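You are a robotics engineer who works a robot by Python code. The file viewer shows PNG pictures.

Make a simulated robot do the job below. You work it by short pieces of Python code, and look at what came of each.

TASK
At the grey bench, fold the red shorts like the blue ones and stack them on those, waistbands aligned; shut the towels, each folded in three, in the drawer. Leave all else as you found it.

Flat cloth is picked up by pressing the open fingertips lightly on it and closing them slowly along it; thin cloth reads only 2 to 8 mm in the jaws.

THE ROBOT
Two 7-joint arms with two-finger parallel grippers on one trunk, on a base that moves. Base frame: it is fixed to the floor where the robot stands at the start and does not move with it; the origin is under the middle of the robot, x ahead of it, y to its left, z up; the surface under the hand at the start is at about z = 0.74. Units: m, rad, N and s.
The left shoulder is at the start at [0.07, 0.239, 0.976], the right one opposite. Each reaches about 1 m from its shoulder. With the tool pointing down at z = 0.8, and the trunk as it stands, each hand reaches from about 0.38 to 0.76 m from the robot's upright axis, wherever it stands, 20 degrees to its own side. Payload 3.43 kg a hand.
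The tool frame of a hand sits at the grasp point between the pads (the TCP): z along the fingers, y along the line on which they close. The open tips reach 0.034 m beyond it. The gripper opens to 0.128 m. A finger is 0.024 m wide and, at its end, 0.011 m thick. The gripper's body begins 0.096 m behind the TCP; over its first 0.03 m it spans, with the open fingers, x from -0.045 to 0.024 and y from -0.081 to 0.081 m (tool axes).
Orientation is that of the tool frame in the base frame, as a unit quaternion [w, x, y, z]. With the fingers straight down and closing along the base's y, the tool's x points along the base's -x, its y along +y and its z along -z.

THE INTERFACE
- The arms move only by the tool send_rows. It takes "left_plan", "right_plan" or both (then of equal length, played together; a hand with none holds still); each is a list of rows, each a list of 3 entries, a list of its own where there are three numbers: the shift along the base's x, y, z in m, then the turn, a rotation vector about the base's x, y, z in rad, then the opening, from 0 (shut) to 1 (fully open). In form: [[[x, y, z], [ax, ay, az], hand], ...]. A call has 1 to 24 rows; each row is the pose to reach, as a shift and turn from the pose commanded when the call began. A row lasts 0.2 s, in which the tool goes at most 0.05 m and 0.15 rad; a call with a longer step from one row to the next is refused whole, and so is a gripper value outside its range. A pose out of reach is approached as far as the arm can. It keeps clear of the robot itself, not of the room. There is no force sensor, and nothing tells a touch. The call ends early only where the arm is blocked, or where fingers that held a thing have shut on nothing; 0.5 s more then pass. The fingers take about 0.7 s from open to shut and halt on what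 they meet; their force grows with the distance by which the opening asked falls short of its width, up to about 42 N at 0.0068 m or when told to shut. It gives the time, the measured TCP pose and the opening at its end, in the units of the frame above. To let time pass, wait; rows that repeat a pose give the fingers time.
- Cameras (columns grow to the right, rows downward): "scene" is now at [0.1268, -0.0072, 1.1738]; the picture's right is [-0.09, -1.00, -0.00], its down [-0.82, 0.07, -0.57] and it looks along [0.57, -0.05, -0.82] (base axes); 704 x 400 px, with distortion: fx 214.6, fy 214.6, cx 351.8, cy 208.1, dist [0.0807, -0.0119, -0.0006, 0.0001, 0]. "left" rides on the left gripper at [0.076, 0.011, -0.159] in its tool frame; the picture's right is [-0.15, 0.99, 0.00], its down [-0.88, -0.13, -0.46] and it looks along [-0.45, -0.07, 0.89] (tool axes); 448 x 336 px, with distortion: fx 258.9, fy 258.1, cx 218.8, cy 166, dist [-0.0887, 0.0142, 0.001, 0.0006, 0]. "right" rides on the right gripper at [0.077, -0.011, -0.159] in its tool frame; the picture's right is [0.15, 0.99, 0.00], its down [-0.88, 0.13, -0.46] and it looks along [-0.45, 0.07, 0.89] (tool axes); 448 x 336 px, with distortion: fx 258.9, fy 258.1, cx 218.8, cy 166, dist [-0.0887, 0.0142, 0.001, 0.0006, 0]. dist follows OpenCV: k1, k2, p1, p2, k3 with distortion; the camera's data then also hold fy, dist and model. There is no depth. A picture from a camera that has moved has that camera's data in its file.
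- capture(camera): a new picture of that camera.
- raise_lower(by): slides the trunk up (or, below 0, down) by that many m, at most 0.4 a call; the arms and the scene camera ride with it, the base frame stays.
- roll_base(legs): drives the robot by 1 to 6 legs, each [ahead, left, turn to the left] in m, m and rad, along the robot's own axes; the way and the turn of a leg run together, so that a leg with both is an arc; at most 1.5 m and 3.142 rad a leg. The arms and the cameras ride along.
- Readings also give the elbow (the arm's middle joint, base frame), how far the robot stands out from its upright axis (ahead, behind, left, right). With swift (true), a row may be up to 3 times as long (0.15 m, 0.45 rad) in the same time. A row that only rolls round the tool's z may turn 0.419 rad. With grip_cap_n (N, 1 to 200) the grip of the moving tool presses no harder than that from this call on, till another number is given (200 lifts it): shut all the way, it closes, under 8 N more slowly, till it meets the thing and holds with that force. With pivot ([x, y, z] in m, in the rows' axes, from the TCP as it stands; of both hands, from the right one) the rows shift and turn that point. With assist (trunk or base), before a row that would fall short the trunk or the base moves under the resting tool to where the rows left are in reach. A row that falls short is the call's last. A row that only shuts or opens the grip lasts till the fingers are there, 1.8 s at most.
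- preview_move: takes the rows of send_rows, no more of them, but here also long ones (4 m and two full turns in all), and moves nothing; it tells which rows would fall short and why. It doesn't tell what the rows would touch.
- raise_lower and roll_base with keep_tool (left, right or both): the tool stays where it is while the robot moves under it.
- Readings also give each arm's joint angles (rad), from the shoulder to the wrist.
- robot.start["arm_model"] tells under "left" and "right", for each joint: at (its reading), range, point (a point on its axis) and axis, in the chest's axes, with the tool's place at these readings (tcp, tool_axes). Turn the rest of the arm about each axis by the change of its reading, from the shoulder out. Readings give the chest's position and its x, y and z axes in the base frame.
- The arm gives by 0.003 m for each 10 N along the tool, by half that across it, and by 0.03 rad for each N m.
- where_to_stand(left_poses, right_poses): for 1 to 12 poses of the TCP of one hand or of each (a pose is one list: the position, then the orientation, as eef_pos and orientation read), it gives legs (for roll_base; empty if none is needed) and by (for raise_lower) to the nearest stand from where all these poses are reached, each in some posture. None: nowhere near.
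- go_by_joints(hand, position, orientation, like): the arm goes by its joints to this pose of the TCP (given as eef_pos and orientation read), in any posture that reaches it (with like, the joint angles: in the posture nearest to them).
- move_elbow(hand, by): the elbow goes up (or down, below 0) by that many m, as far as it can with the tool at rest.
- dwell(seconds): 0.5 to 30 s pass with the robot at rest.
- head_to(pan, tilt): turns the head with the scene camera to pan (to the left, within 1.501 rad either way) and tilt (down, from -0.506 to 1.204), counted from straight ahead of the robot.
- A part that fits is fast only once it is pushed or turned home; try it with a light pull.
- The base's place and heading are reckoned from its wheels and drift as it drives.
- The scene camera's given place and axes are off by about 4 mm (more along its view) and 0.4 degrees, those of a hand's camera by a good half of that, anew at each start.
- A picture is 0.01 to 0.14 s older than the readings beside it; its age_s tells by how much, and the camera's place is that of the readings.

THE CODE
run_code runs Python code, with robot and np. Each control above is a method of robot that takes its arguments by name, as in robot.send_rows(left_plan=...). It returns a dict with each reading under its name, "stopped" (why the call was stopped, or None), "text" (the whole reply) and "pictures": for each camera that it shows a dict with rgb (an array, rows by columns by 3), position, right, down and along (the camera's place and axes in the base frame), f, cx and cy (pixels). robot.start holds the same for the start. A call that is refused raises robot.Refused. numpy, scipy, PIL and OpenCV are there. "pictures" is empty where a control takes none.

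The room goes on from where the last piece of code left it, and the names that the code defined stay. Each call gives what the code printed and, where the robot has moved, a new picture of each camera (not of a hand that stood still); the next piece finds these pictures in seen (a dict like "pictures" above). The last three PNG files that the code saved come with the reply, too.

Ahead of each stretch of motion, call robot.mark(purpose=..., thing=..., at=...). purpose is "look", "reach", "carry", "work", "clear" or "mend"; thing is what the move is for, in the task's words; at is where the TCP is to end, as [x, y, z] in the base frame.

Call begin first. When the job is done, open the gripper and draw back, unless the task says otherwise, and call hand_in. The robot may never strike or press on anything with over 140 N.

Request:
begin()

```text
The code runs in /workdir/runs/start0.
time_s: 0.0
left_eef_pos: [0.4968, 0.1589, 0.8696]
left_orientation: [-0.001, 0.0, 1.0, 0.0]
left_width: 0.128
left_joint angles: [1.799, 0.682, -1.475, 2.08, 1.841, -1.689, 1.422]
left_elbow: [0.413, 0.484, 1.059]
right_eef_pos: [0.4708, -0.3072, 0.8063]
right_orientation: [-0.001, 0.0, 1.0, 0.001]
right_width: 0.128
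right_joint angles: [1.653, 1.068, -1.459, 2.215, -1.429, 1.693, -1.984]
right_elbow: [0.304, -0.599, 0.999]
trunk travel left (down, up): [-0.456, 0.484]
robot x, y, heading: [0.0007, 0.0014, 0.001]
stands out: [0.54, 0.3, 0.56, 0.67]
chest position: [0.0036, -0.0006, 0.9755]
chest axes: [[1.0, 0.0, -0.0037], [0.0, 1.0, 0.0006], [0.0037, -0.0006, 1.0]]
head pan, tilt: [-0.089, 0.962]
at 0 s; pictures: scene, right, left
```

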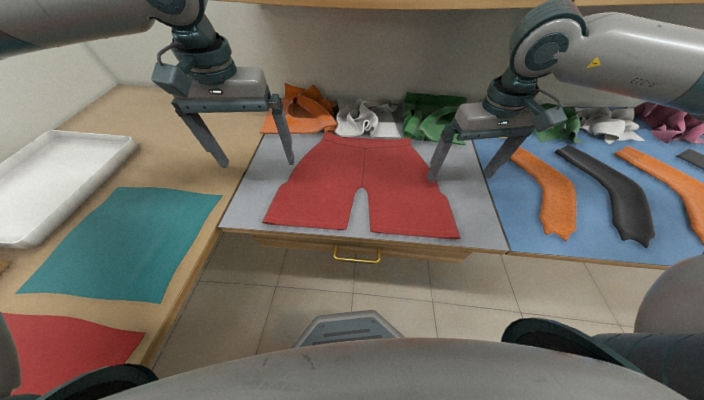

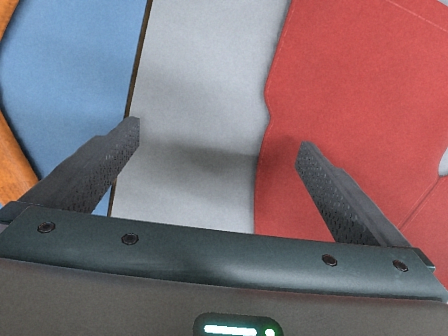

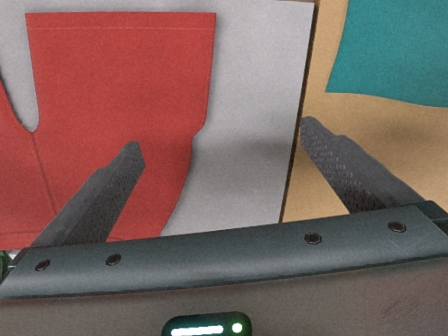

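```python
import cv2, numpy as np
from PIL import Image
def save(name, rgb, s=2, box=None):
    a=np.asarray(rgb)
    if box is not None: a=a[box[1]:box[3],box[0]:box[2]]
    Image.fromarray(a).resize((int(a.shape[1]*s),int(a.shape[0]*s)),Image.BICUBIC).save(name)
st=robot.start
print(st.keys())
for k,v in st['pictures'].items():
    print(k,{a:b for a,b in v.items() if a!='rgb'})
print(st['arm_model'])
save('s0.png',st['pictures']['scene']['rgb'],2)
save('s1.png',st['pictures']['scene']['rgb'],4,(200,70,540,290))
```

```text
dict_keys(['stopped', 'text', 'time_s', 'left_eef_pos', 'left_orientation', 'left_width', 'left_joint angles', 'left_elbow', 'right_eef_pos', 'right_orientation', 'right_width', 'right_joint angles', 'right_elbow', 'trunk travel left (down, up)', 'robot x, y, heading', 'stands out', 'chest position', 'chest axes', 'head pan, tilt', 'pictures', 'arm_model'])
scene {'position': array([ 0.1268, -0.0072,  1.1738]), 'right': array([-8.90e-02, -9.96e-01, -3.00e-04]), 'down': array([-0.8192,  0.0733, -0.5689]), 'along': array([ 0.5666, -0.0504, -0.8224]), 'f': 214.6, 'cx': 351.8, 'cy': 208.1, 'fy': 214.6, 'dist': array([ 0.0807, -0.0119, -0.0006,  0.0001,  0.    ]), 'model': 'radial', 'age_s': 0.04}
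right {'position': array([ 0.3944, -0.3196,  0.9658]), 'right': array([-0.1474,  0.9891,  0.0015]), 'down': array([0.8805, 0.1306, 0.4558]), 'along': array([ 0.4506,  0.0685, -0.8901]), 'f': 258.9, 'cx': 218.8, 'cy': 166.0, 'fy': 258.1, 'dist': array([-0.0887,  0.0142,  0.001 ,  0.0006,  0.    ]), 'model': 'radial', 'age_s': 0.028}
left {'position': array([0.4209, 0.1707, 1.0298]), 'right': array([1.457e-01, 9.893e-01, 9.000e-04]), 'down': array([ 0.8808, -0.1301,  0.4552]), 'along': array([ 0.4506, -0.0656, -0.8904]), 'f': 258.9, 'cx': 218.8, 'cy': 166.0, 'fy': 258.1, 'dist': array([-0.0887,  0.0142,  0.001 ,  0.0006,  0.    ]), 'model': 'radial', 'age_s': 0.044}
{'left': {'at': [1.79926, 0.68225, -1.4755, 2.08078, 1.8422, -1.68983, 1.42262], 'range': [[-1.15192, 2.96706], [-0.40143, 2.56563], [-2.56563, 2.56563], [0.03491, 2.51327], [-2.86234, 2.86234], [-2.00713, 2.00713], [-3.00197, 3.00197]], 'point': [[0.0664, 0.1639, 0.0005], [0.0664, 0.24, 0.0005], [0.1634, 0.3211, 0.0234], [0.4092, 0.485, 0.0846], [0.4557, 0.3849, 0.1064], [0.489, 0.1601, 0.1339], [0.4893, 0.1601, 0.0789]], 'axis': [[0.0, -1.0, 0.0006], [-0.2302, 0.0006, 0.9731], [-0.7553, -0.6307, -0.1783], [0.2875, -0.0744, -0.9549], [-0.1453, 0.982, -0.1203], [-0.9891, -0.1471, -0.0057], [-0.0058, 0.0006, 1.0]], 'slides': [False, False, False, False, False, False, False], 'tcp': [0.4903, 0.1599, -0.1021], 'tool_axes': [[-1.0, 0.0005, -0.0058], [0.0005, 1.0, -0.0006], [0.0058, -0.0006, -1.0]]}, 'right': {'at': [1.65248, 1.06832, -1.45822, 2.21482, -1.43012, 1.69245, -1.98409], 'range': [[-1.15192, 2.96706], [-0.40143, 2.56563], [-2.56563, 2.56563], [0.03491, 2.51327], [-2.86234, 2.86234], [-2.00713, 2.00713], [-3.00197, 3.00197]], 'point': [[0.0664, -0.1627, 0.0007], [0.0664, -0.2389, 0.0007], [0.128, -0.3515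, 0.0061], [0.2999, -0.5987, 0.0246], [0.3722, -0.5143, 0.0427], [0.4633, -0.3062, 0.071], [0.4636, -0.3062, 0.016]], 'axis': [[0.0, -1.0, 0.0006], [0.0853, -0.0006, -0.9964], [0.4798, -0.8764, 0.0416], [-0.1828, -0.0535, 0.9817], [0.3981, 0.909, 0.1237], [-0.9157, 0.4018, -0.0057], [0.0062, -0.0001, -1.0]], 'slides': [False, False, False, False, False, False, False], 'tcp': [0.4648, -0.3062, -0.165], 'tool_axes': [[-1.0, 0.0002, -0.0062], [0.0002, 1.0, -0.0001], [0.0062, -0.0001, -1.0]]}}
at 0 s; pictures: s0.png, s1.png
```

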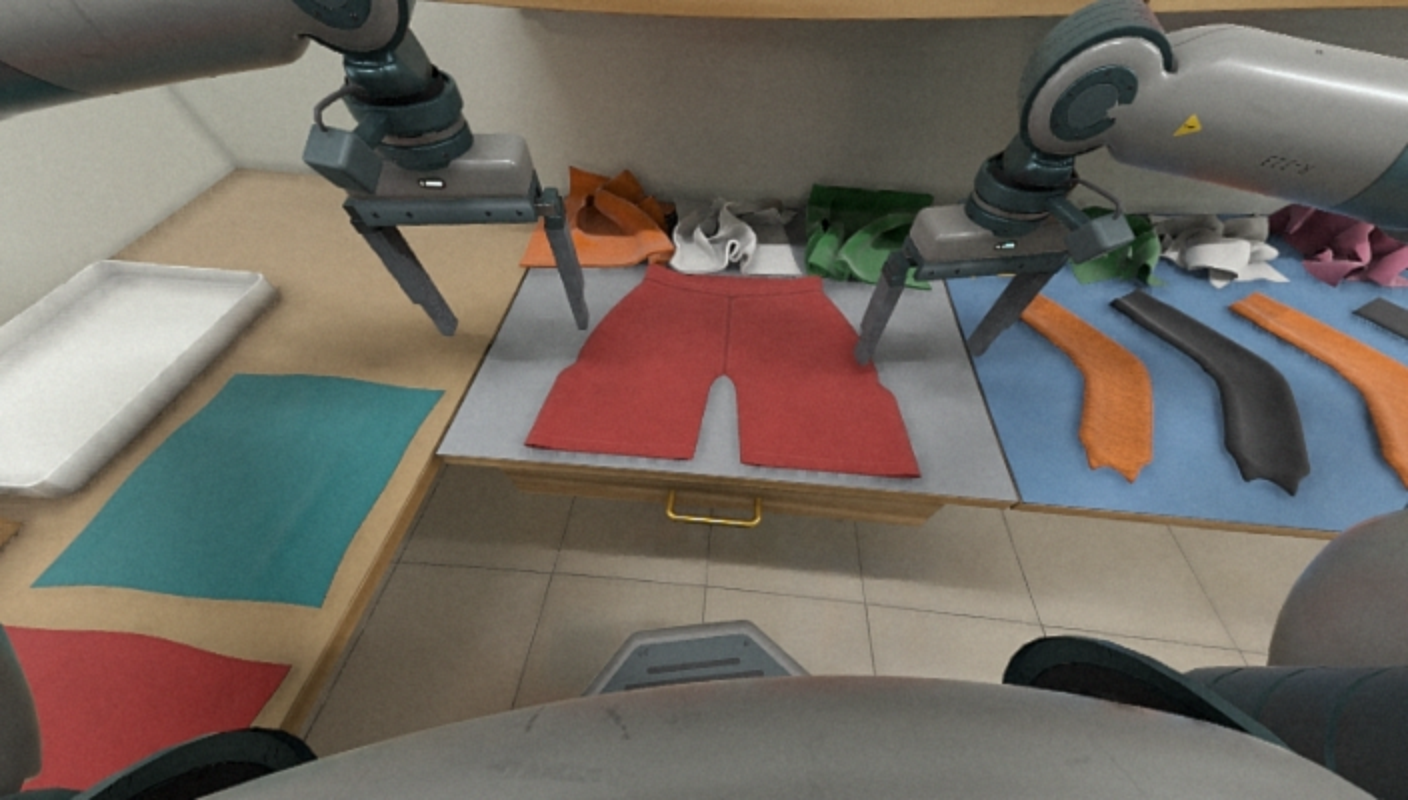

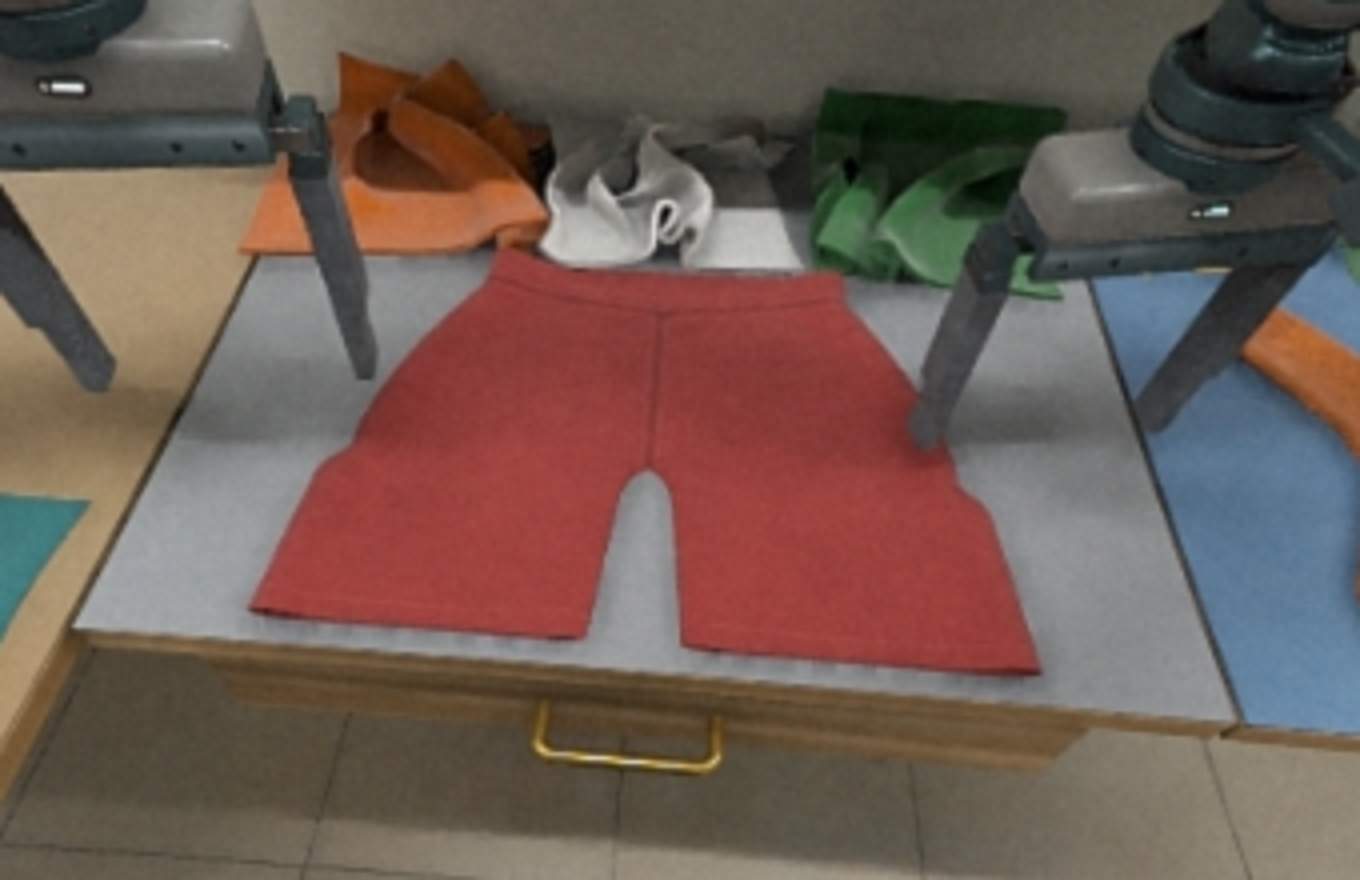

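```python
robot.mark(purpose="look", thing="towels and blue shorts", at=[0.4968,0.1589,0.8696])
r=robot.head_to(pan=1.1,tilt=0.75)
print(r['text'])
PL=robot.capture(camera='scene')['pictures']['scene']
save('a.png',PL['rgb'],2)
r=robot.head_to(pan=0.0,tilt=0.15)
PU=robot.capture(camera='scene')['pictures']['scene']
save('b.png',PU['rgb'],2)
```

```text
time_s: 1.8
left_eef_pos: [0.4968, 0.1585, 0.8698]
left_orientation: [-0.002, 0.0, 1.0, 0.001]
left_width: 0.128
left_joint angles: [1.799, 0.681, -1.475, 2.08, 1.843, -1.691, 1.422]
left_elbow: [0.413, 0.484, 1.059]
right_eef_pos: [0.4709, -0.3073, 0.8062]
right_orientation: [-0.001, 0.0, 1.0, 0.001]
right_width: 0.128
right_joint angles: [1.651, 1.068, -1.457, 2.213, -1.429, 1.693, -1.986]
right_elbow: [0.304, -0.599, 0.999]
trunk travel left (down, up): [-0.456, 0.484]
robot x, y, heading: [0.0007, 0.0014, 0.001]
stands out: [0.54, 0.3, 0.55, 0.67]
chest position: [0.0036, -0.0006, 0.9755]
chest axes: [[1.0, 0.0, -0.0037], [0.0, 1.0, 0.0006], [0.0037, -0.0006, 1.0]]
head pan, tilt: [1.098, 0.752]
at 4 s; pictures: scene, a.png, b.png
```

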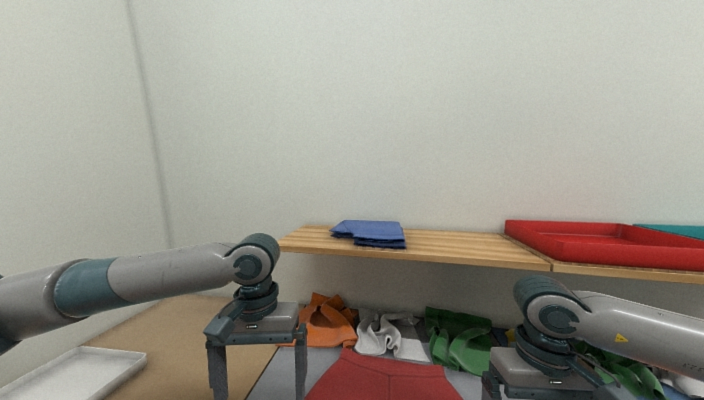

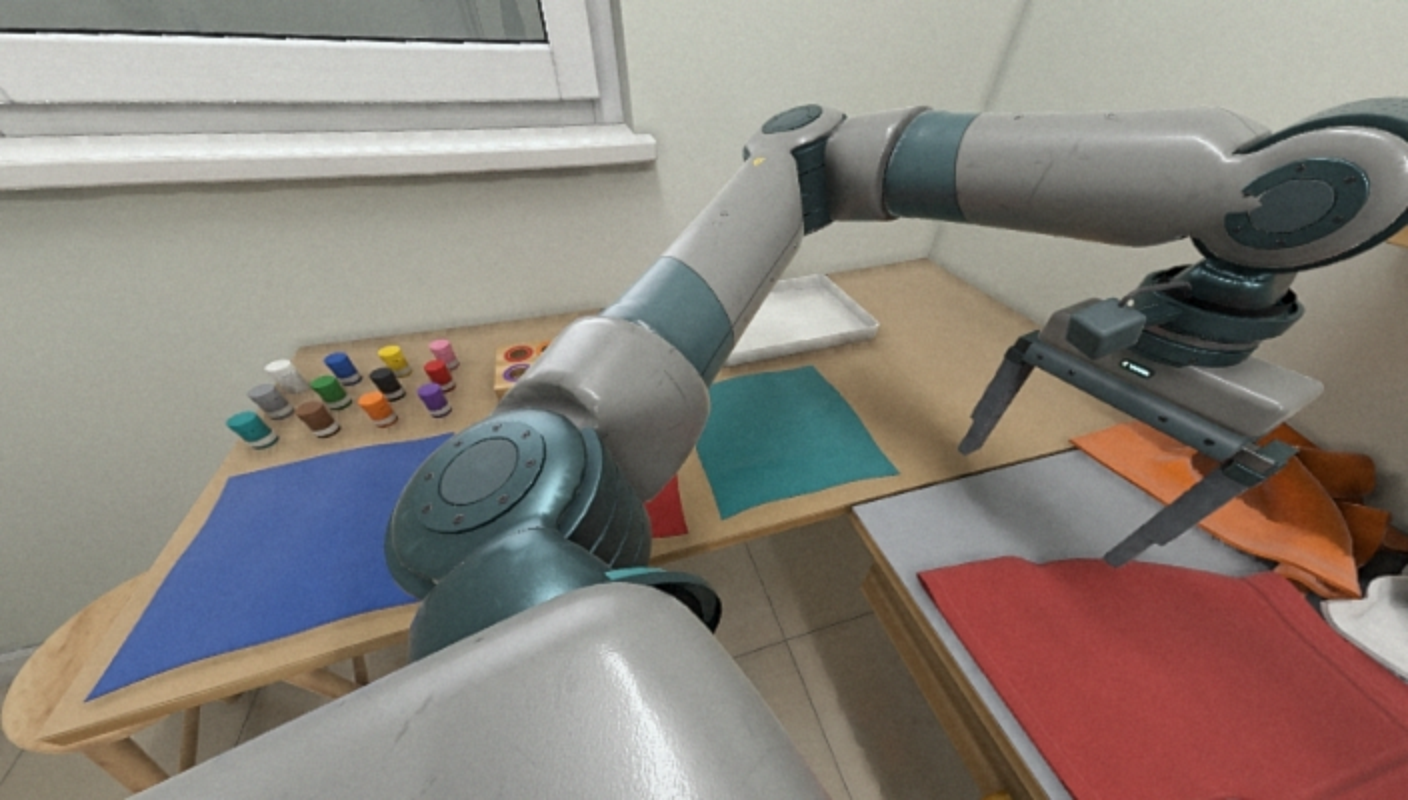

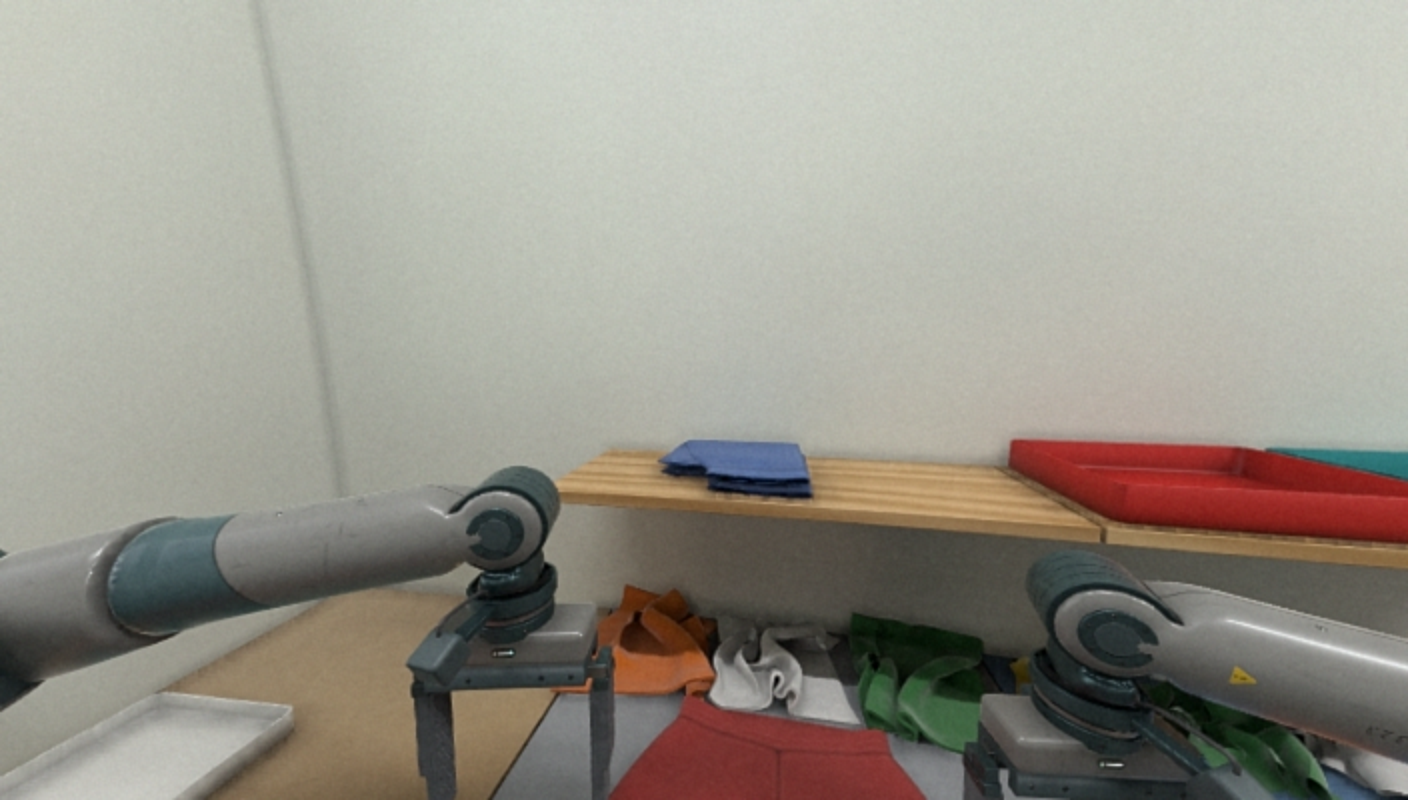

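```python
save('b.png',PU['rgb'],8,(300,200,440,270))
r=robot.head_to(pan=-0.09,tilt=0.62)
P1=robot.capture(camera='scene')['pictures']['scene']
save('a.png',P1['rgb'],2)
save('c.png',P1['rgb'],6,(250,140,490,250))
```

```text
at 5 s; pictures: scene, b.png, a.png, c.png
```

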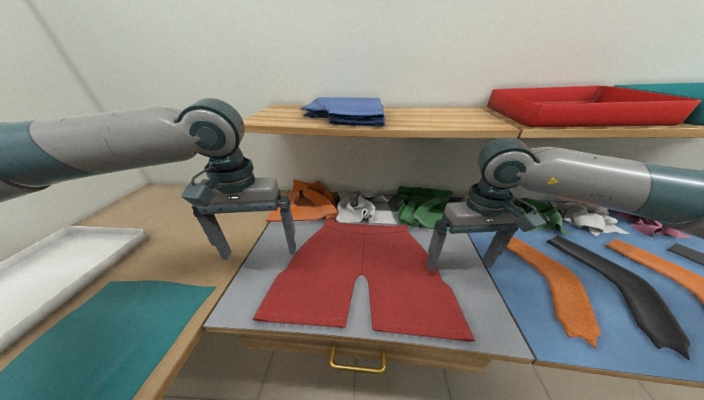

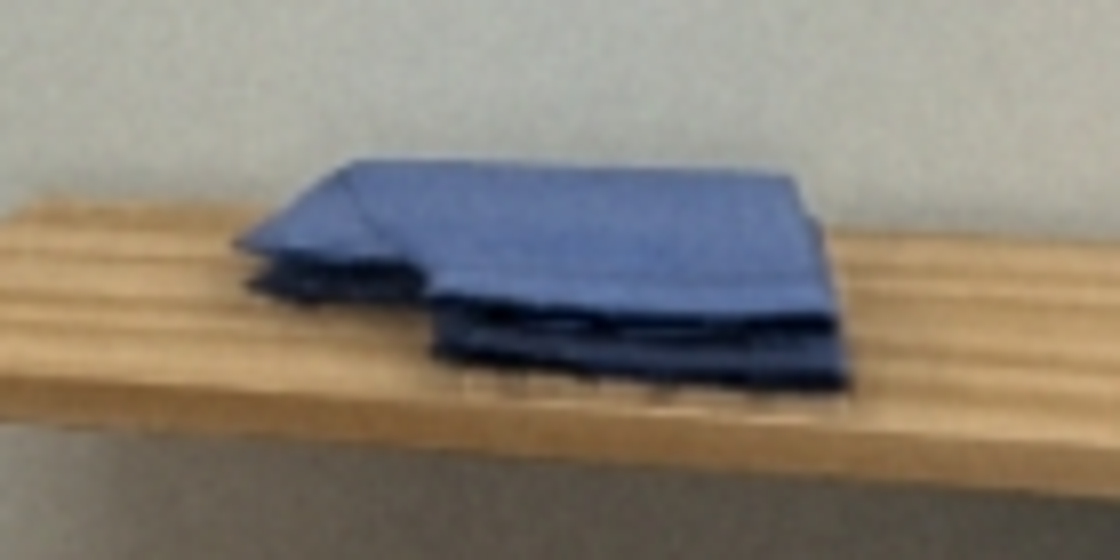

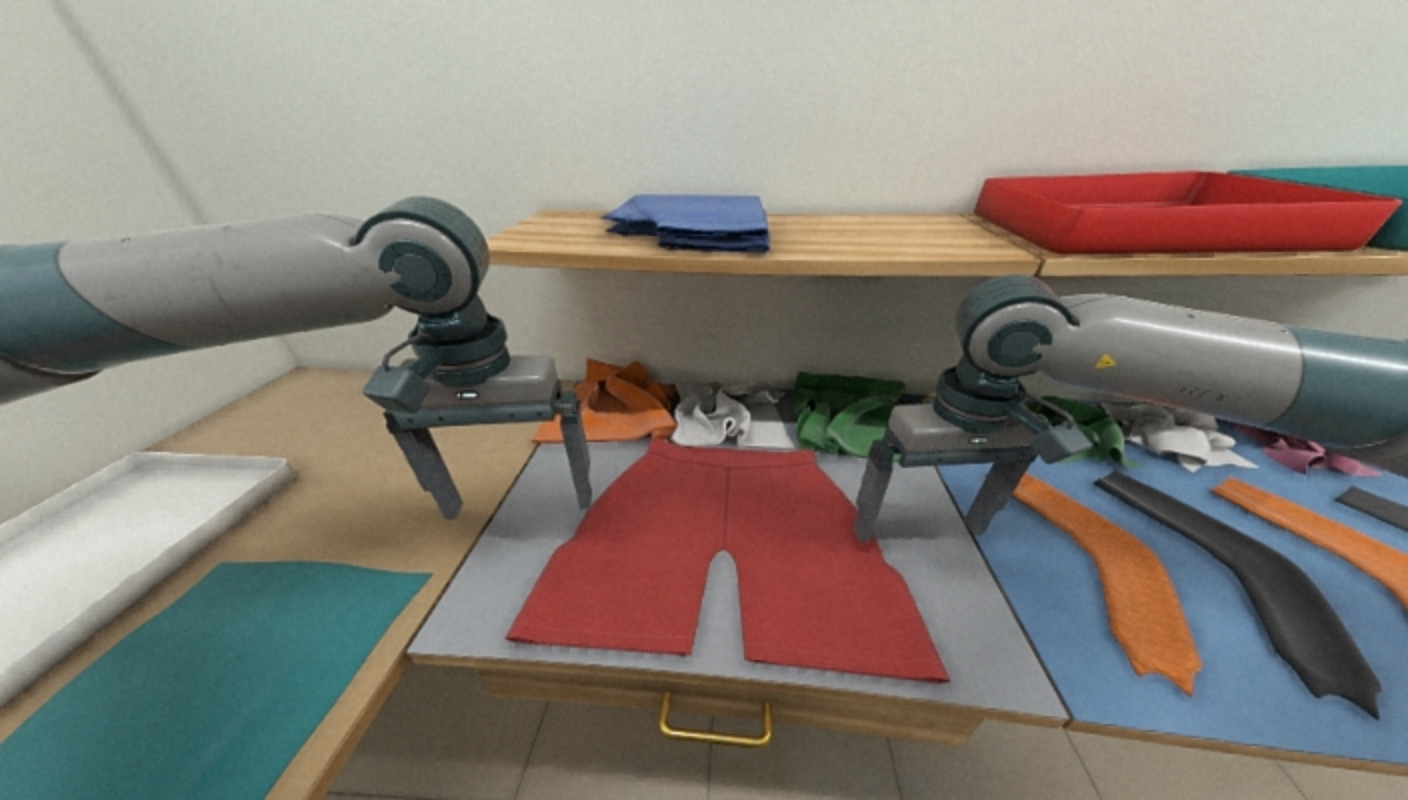

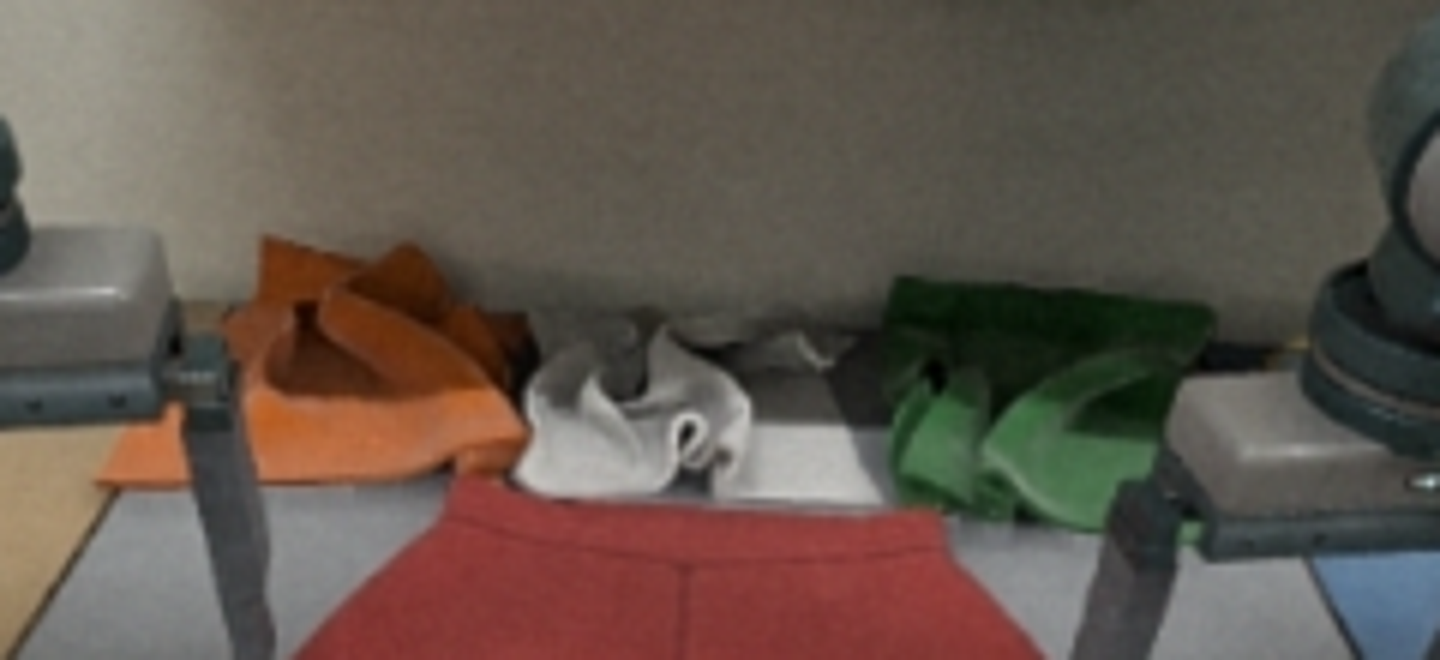

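```python
from scipy.spatial.transform import Rotation as Rot, Slerp
def K_(P): return np.array([[P['f'],0,P['cx']],[0,P.get('fy',P['f']),P['cy']],[0,0,1.]])
def Rm(P):
    R=np.array([P['right'],P['down'],P['along']],float)
    u,_,v=np.linalg.svd(R); return u@v
def ray(P,uv):
    uv=np.asarray(uv,float).reshape(-1,1,2)
    n=cv2.undistortPointsIter(uv,K_(P),np.array(P['dist'],float),None,None,(cv2.TERM_CRITERIA_COUNT|cv2.TERM_CRITERIA_EPS,60,1e-9)).reshape(-1,2)
    d=np.c_[n,np.ones(len(n))]@Rm(P)
    return d/np.linalg.norm(d,axis=1,keepdims=True)
def bp(P,uv,z=0.74):
    d=ray(P,uv); o=np.array(P['position'])
    t=(z-o[2])/d[:,2]
    return np.squeeze(o+d*t[:,None])
def proj(P,X):
    X=np.asarray(X,float).reshape(-1,3)
    c=(X-np.array(P['position']))@Rm(P).T
    x=c[:,0]/c[:,2]; y=c[:,1]/c[:,2]; k1,k2,p1,p2,k3=P['dist']
    r2=x*x+y*y; g=1+k1*r2+k2*r2**2+k3*r2**3
    xd=x*g+2*p1*x*y+p2*(r2+2*x*x); yd=y*g+p1*(r2+2*y*y)+2*p2*x*y
    uv=np.c_[P['f']*xd+P['cx'],P.get('fy',P['f'])*yd+P['cy']]
    uv[(c[:,2]<0.01)|(r2>5.5)]=-1e4
    return np.squeeze(uv)
def tri(obs):
    A=np.zeros((3,3));b=np.zeros(3)
    for P,uv in obs:
        d=ray(P,uv)[0]; M=np.eye(3)-np.outer(d,d); A+=M; b+=M@np.array(P['position'])
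    X=np.linalg.solve(A,b)
    return X,[np.round(proj(P,X)-np.array(uv),1) for P,uv in obs]
def ortho(P,name=None,z=0.74,xr=(0.25,0.95),yr=(-0.5,0.4),res=0.00075,grid=0.05,pts=None):
    xs=np.arange(xr[1],xr[0],-res); ys=np.arange(yr[1],yr[0],-res)
    X,Y=np.meshgrid(xs,ys,indexing='ij')
    uv=proj(P,np.c_[X.ravel(),Y.ravel(),np.full(X.size,z)]).reshape(X.shape+(2,)).astype(np.float32)
    im=cv2.remap(np.asarray(P['rgb']),uv[...,0],uv[...,1],cv2.INTER_CUBIC)
    raw=im.copy()
    if grid:
        ov=im.copy()
        for x in np.arange(np.ceil(xr[0]/grid)*grid,xr[1],grid):
            i=int(round((xr[1]-x)/res)); cv2.line(ov,(0,i),(im.shape[1],i),(255,255,0),1)
        for y in np.arange(np.ceil(yr[0]/grid)*grid,yr[1],grid):
            j=int(round((yr[1]-y)/res)); cv2.line(ov,(j,0),(j,im.shape[0]),(255,255,0),1)
        im=cv2.addWeighted(im,0.72,ov,0.28,0)
        for x in np.arange(np.ceil(xr[0]/grid)*grid,xr[1],grid):
            i=int(round((xr[1]-x)/res)); cv2.putText(im,'%.2f'%x,(2,i-2),0,0.45,(255,255,0),1,cv2.LINE_AA)
        for y in np.arange(np.ceil(yr[0]/grid)*grid,yr[1],grid):
            j=int(round((yr[1]-y)/res)); cv2.putText(im,'%.2f'%y,(j-18,12),0,0.42,(255,255,0),1,cv2.LINE_AA)
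    if pts is not None:
        for p in pts: cv2.circle(im,(int((yr[1]-p[1])/res),int((xr[1]-p[0])/res)),4,(0,255,255),1)
    if name: Image.fromarray(im).save(name)
    return raw
np.set_printoptions(precision=4,suppress=True)
P0=st['pictures']['scene']; L0=st['pictures']['left']; R0=st['pictures']['right']
ortho(P0,'a.png'); ortho(L0,'b.png'); ortho(R0,'c.png')
```

```text
at 5 s; pictures: a.png, b.png, c.png
```

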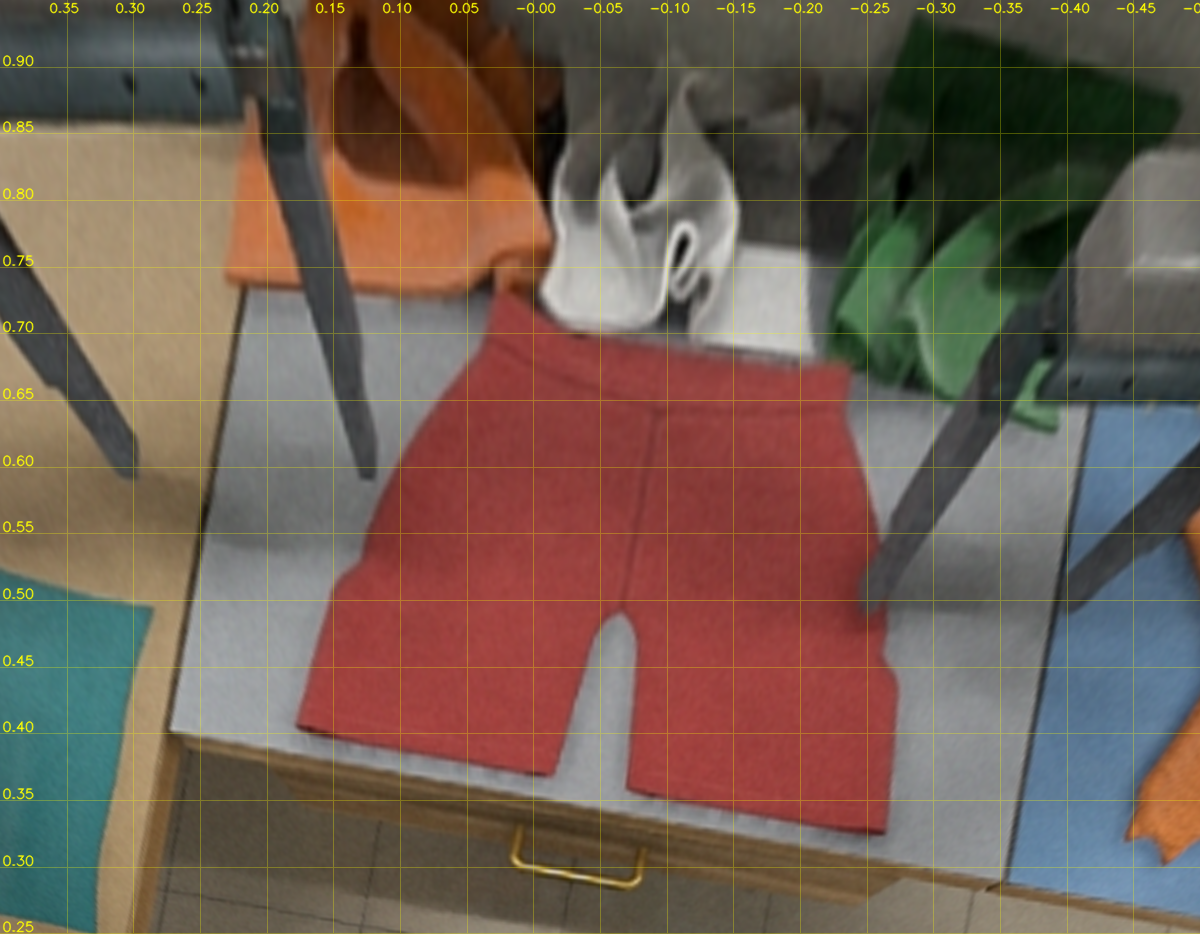

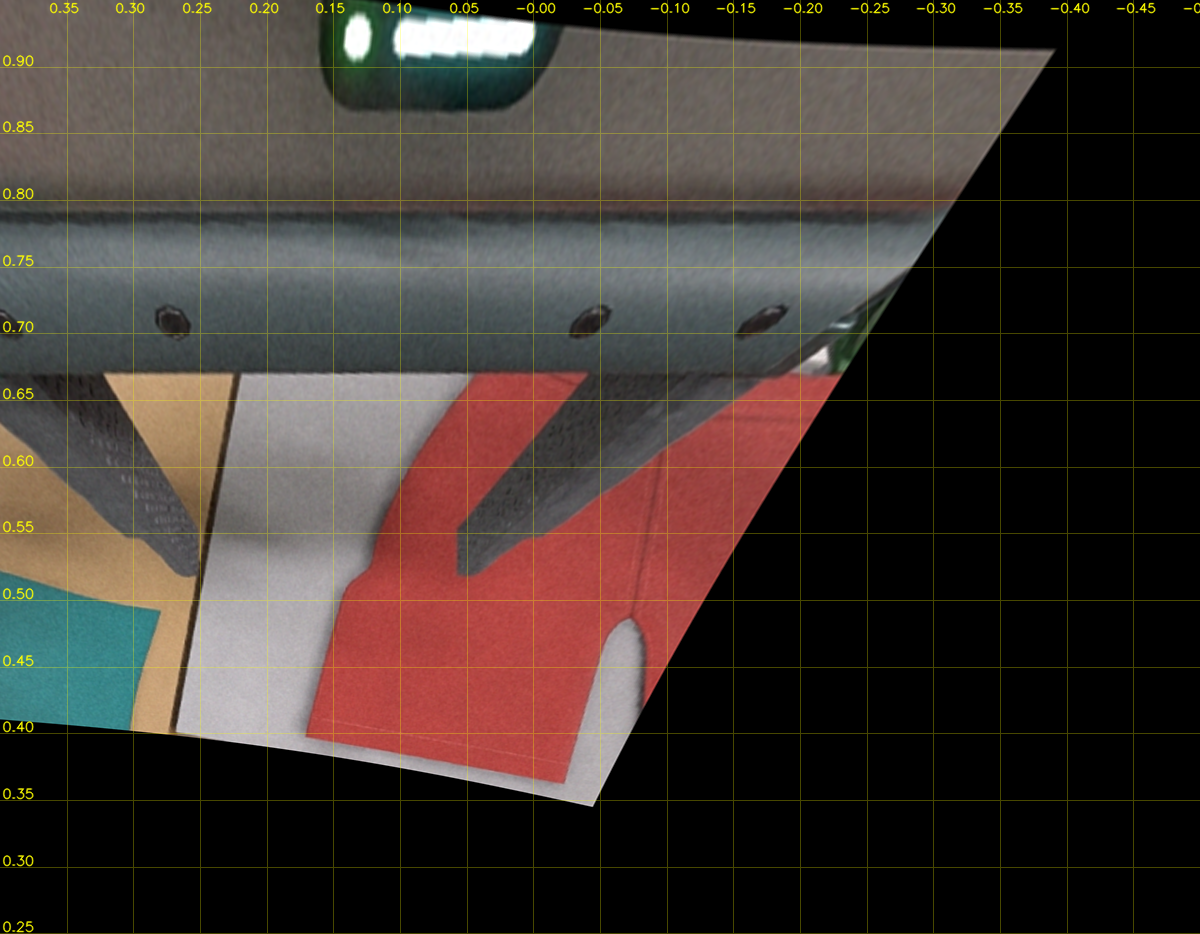

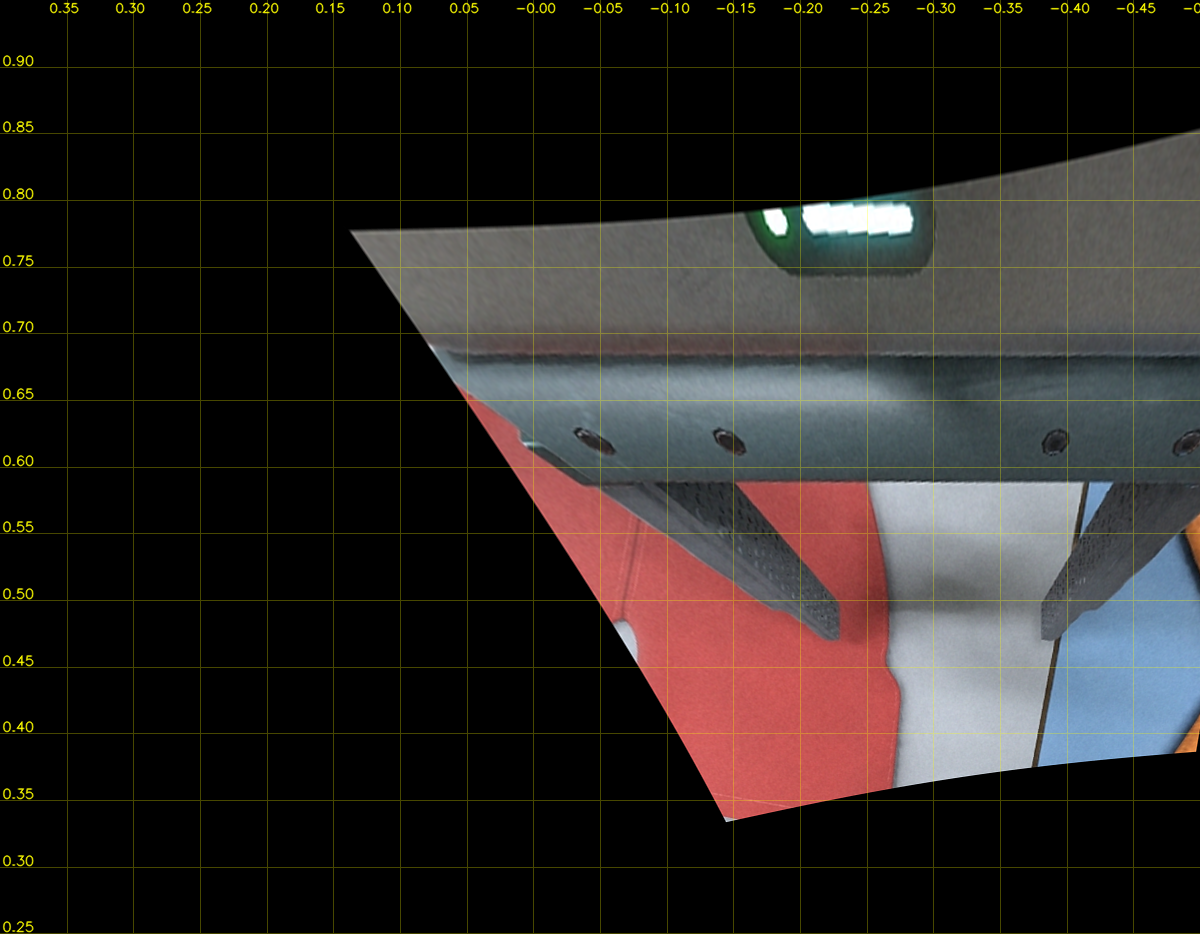

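```python
print(P0['position'],P1['position'],PU['position'],PL['position'])
A=bp(P0,(219,227)); B=bp(P0,(509,251)); print(A,B)
A1=bp(P1,(203.5,326.5)); B1=bp(P1,(533.5,358.5)); print(A1,B1)
print('corner of wooden table', bp(P0,(119,85)), bp(P1,(150,183.5)), bp(PL,(464,129)))
save('a.png',P1['rgb'],8,(230,80,410,150))
save('b.png',P1['rgb'],8,(440,75,600,150))
save('c.png',PU['rgb'],6,(270,200,510,280))
```

```text
[ 0.1268 -0.0072  1.1738] [ 0.143  -0.0089  1.2018] [ 0.1486 -0.0008  1.2452] [0.0926 0.0738 1.1905]
[0.4006 0.2694 0.74  ] [ 0.2879 -0.3507  0.74  ]
[0.4018 0.2696 0.74  ] [ 0.2911 -0.3513  0.74  ]
corner of wooden table [1.032  0.7476 0.74  ] [1.035  0.7439 0.74  ] [1.041 0.749 0.74 ]
at 5 s; pictures: a.png, b.png, c.png
```

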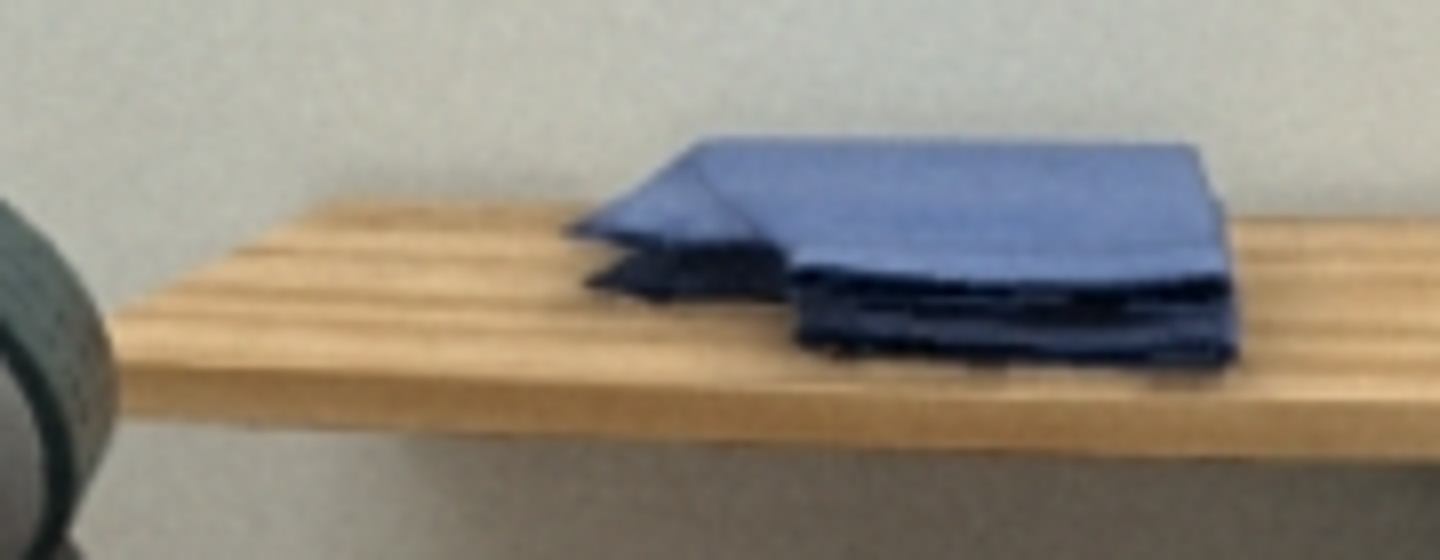

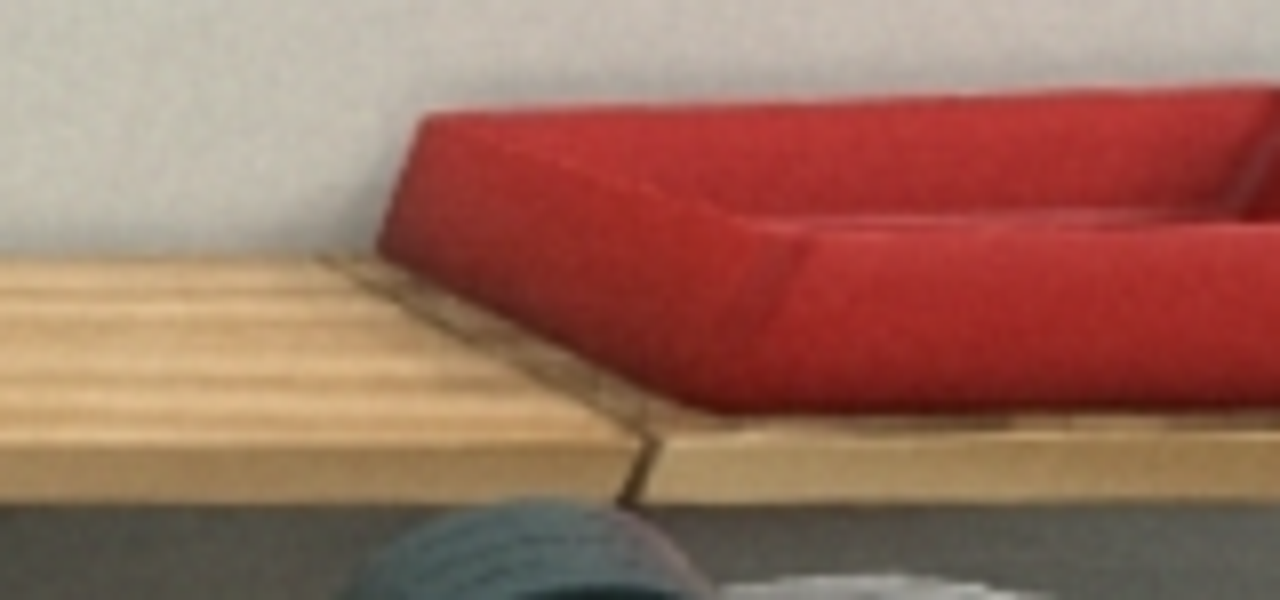

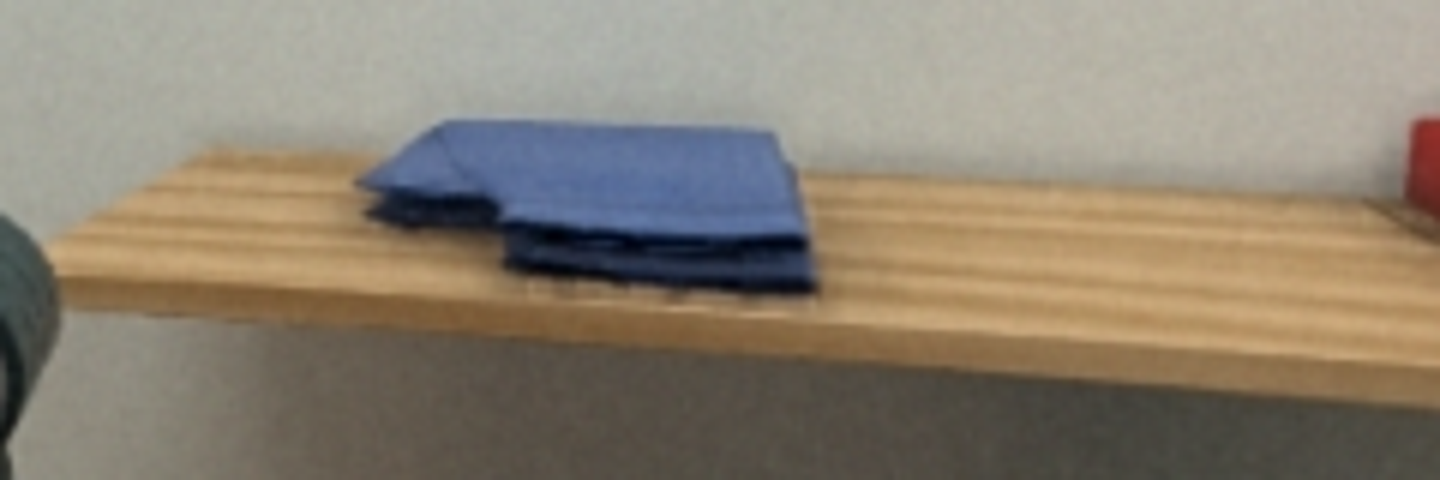

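```python
A=(A+A1)/2; B=(B+B1)/2
ev=(A-B)/np.linalg.norm(A-B); eu=np.array([ev[1],-ev[0],0]); ez=np.array([0,0,1.])
O=(A+B)/2; O[2]=0
TH=np.arctan2(eu[1],eu[0]); print(O,eu,ev,TH,np.degrees(TH),np.linalg.norm(A-B))
RB=np.c_[eu,ev,ez]
def toB(X): return (np.asarray(X)-O)@RB
def toW(U): return np.asarray(U)@RB.T+O
print('wall corner',toB([1.035,0.746,0.74]))
def bp_plane(P,uv,axis,val):
    o=toB(P['position']); d=ray(P,uv)[0]@RB
    return o+d*(val-o[axis])/d[axis]
# shelf joint: front & back
for P,uvs in [(P1,[(440+655/8-.5,75+437/8-.5),(440+318/8-.5,75+257/8-.5)]),(PU,[(551,263),(497.5,233)])]:
    for uv in uvs: print(bp_plane(P,uv,1,-0.317))
print(tri([(P1,(440+655/8-.5,75+437/8-.5)),(PU,(551,263))]))
print(bp_plane(P1,(230+330/8-.5,80+200/8-.5),0,0.49),bp_plane(PU,(270+205/6-.5,200+150/6-.5),0,0.49))
print(bp_plane(P1,(230+330/8-.5,80+200/8-.5),1,0.315),bp_plane(PU,(270+205/6-.5,200+150/6-.5),1,0.315))
print('handle', [toB(tri([(P0,a),(P1,b)])[0]) for a,b in [((335,259),(331.5,366)),((379,262),(383.5,371))]])
```

```text
[ 0.3453 -0.0407  0.    ] [ 0.9842 -0.1772  0.    ] [0.1772 0.9842 0.    ] -0.17816489424902396 -10.208096497863705 0.6304689069587619
wall corner [0.5393 0.8965 0.74  ]
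[ 0.3039 -0.317   1.0613]
[ 0.5318 -0.317   1.0622]
[ 0.3045 -0.317   1.0628]
[ 0.5258 -0.317   1.065 ]
(array([ 0.6056, -0.4221,  1.0558]), [array([ 0., -0.]), array([-0., -0.])])
[0.49   0.2993 1.0695] [0.49   0.2991 1.0733]
[0.526  0.315  1.0626] [0.5272 0.315  1.064 ]
handle [array([-0.0058,  0.0595,  0.6114]), array([-0.0126, -0.057 ,  0.6352])]
at 5 s; pictures: none, as the robot has not moved
```

```python
AM=st['arm_model']
def fk(side,q):
    m=AM[side]; R=np.eye(3); t=np.zeros(3); pts=[]; axs=[]
    for i in range(7):
        p=np.array(m['point'][i]); a=np.array(m['axis'][i]); a=a/np.linalg.norm(a)
        pts.append(R@p+t); axs.append(R@a)
        Ri=Rot.from_rotvec(a*(q[i]-m['at'][i])).as_matrix()
        t=R@(p-Ri@p)+t; R=R@Ri
    return R@np.array(m['tcp'])+t, R@np.array(m['tool_axes']).T, np.array(pts), np.array(axs)
def ik(side,p,Rt,q0,it=80):
    q=np.array(q0,float); rg=np.array(AM[side]['range'])
    for _ in range(it):
        x,R,pts,axs=fk(side,q)
        e=np.r_[p-x,0.3*Rot.from_matrix(Rt@R.T).as_rotvec()]
        if np.linalg.norm(e)<3e-4: break
        J=np.r_[np.cross(axs,x-pts).T,0.3*axs.T]
        free=np.ones(7,bool)
        for k in range(3):
            Jf=J*free
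            dq=Jf.T@np.linalg.solve(Jf@Jf.T+1e-3*np.eye(6),e)
            bad=((q+dq<rg[:,0]+0.02)|(q+dq>rg[:,1]-0.02))&free
            if not bad.any(): break
            free&=~bad
        dq*=min(1,0.3/max(1e-9,np.abs(dq).max()))
        q=np.clip(q+dq,rg[:,0]+0.02,rg[:,1]-0.02)
    return q,np.linalg.norm(e)
R_DOWN=np.diag([-1.,1,-1])
def Rtool(yaw=0,tilt=0,roll=0):
    # bench axes: spin about own axis by yaw, then lean fingers away from robot by tilt, then lean fingers to +v by roll
    return Rot.from_euler('x',roll).as_matrix()@Rot.from_euler('y',-tilt).as_matrix()@Rot.from_euler('z',yaw).as_matrix()@R_DOWN
for dz in (0,0.1,0.2,0.3):
    print('trunk',dz)
    for u in (0.0,0.05,0.15,0.3):
        s=''
        for v in (0.25,0.1,-0.05,-0.2):
            q,e=ik('left',np.array([u+0.347,v+0.02,0.775-0.9755-dz]),Rtool(),AM['left']['at'])
            s+=' %5.3f(q4 %.2f q6 %.2f)'%(e,q[3],q[5])
        print(u,s)
ortho(PU,'a.png',z=1.10,xr=(0.55,0.95),yr=(-0.25,0.2),res=0.0005)
```

```text
trunk 0
0.0  0.132(q4 2.08 q6 -1.61) 0.113(q4 2.08 q6 -1.50) 0.000(q4 2.27 q6 -1.48) 0.000(q4 1.89 q6 -1.48)
0.05  0.000(q4 2.44 q6 -1.60) 0.000(q4 2.39 q6 -1.55) 0.000(q4 2.15 q6 -1.51) 0.000(q4 1.79 q6 -1.50)
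0.15  0.000(q4 2.14 q6 -1.61) 0.000(q4 2.09 q6 -1.57) 0.000(q4 1.88 q6 -1.54) 0.000(q4 1.52 q6 -1.54)
0.3  0.000(q4 1.60 q6 -1.62) 0.000(q4 1.56 q6 -1.60) 0.000(q4 1.35 q6 -1.59) 0.000(q4 0.91 q6 -1.58)
trunk 0.1
0.0  0.127(q4 2.08 q6 -1.44) 0.109(q4 2.08 q6 -1.43) 0.000(q4 2.26 q6 -1.44) 0.000(q4 1.88 q6 -1.42)
0.05  0.000(q4 2.43 q6 -1.49) 0.000(q4 2.37 q6 -1.48) 0.000(q4 2.14 q6 -1.45) 0.000(q4 1.77 q6 -1.44)
0.15  0.000(q4 2.13 q6 -1.48) 0.000(q4 2.08 q6 -1.48) 0.000(q4 1.87 q6 -1.46) 0.000(q4 1.51 q6 -1.46)
0.3  0.000(q4 1.59 q6 -1.48) 0.000(q4 1.55 q6 -1.48) 0.000(q4 1.34 q6 -1.48) 0.000(q4 0.89 q6 -1.48)
trunk 0.2
0.0  0.000(q4 2.47 q6 -1.39) 0.000(q4 2.41 q6 -1.45) 0.000(q4 2.17 q6 -1.42) 0.000(q4 1.80 q6 -1.37)
0.05  0.000(q4 2.33 q6 -1.36) 0.000(q4 2.28 q6 -1.42) 0.000(q4 2.06 q6 -1.40) 0.000(q4 1.70 q6 -1.38)
0.15  0.000(q4 2.04 q6 -1.33) 0.000(q4 1.99 q6 -1.38) 0.000(q4 1.79 q6 -1.38) 0.000(q4 1.43 q6 -1.37)
0.3  0.000(q4 1.51 q6 -1.33) 0.000(q4 1.47 q6 -1.36) 0.000(q4 1.25 q6 -1.37) 0.000(q4 0.76 q6 -1.37)
trunk 0.3
0.0  0.000(q4 2.28 q6 -1.25) 0.000(q4 2.23 q6 -1.37) 0.000(q4 2.01 q6 -1.36) 0.000(q4 1.65 q6 -1.31)
0.05  0.000(q4 2.16 q6 -1.22) 0.000(q4 2.11 q6 -1.32) 0.000(q4 1.90 q6 -1.33) 0.000(q4 1.55 q6 -1.30)
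0.15  0.000(q4 1.89 q6 -1.19) 0.000(q4 1.84 q6 -1.26) 0.000(q4 1.64 q6 -1.28) 0.000(q4 1.27 q6 -1.27)
0.3  0.000(q4 1.36 q6 -1.19) 0.000(q4 1.31 q6 -1.23) 0.000(q4 1.07 q6 -1.25) 0.007(q4 0.54 q6 -1.29)
at 5 s; pictures: a.png
```

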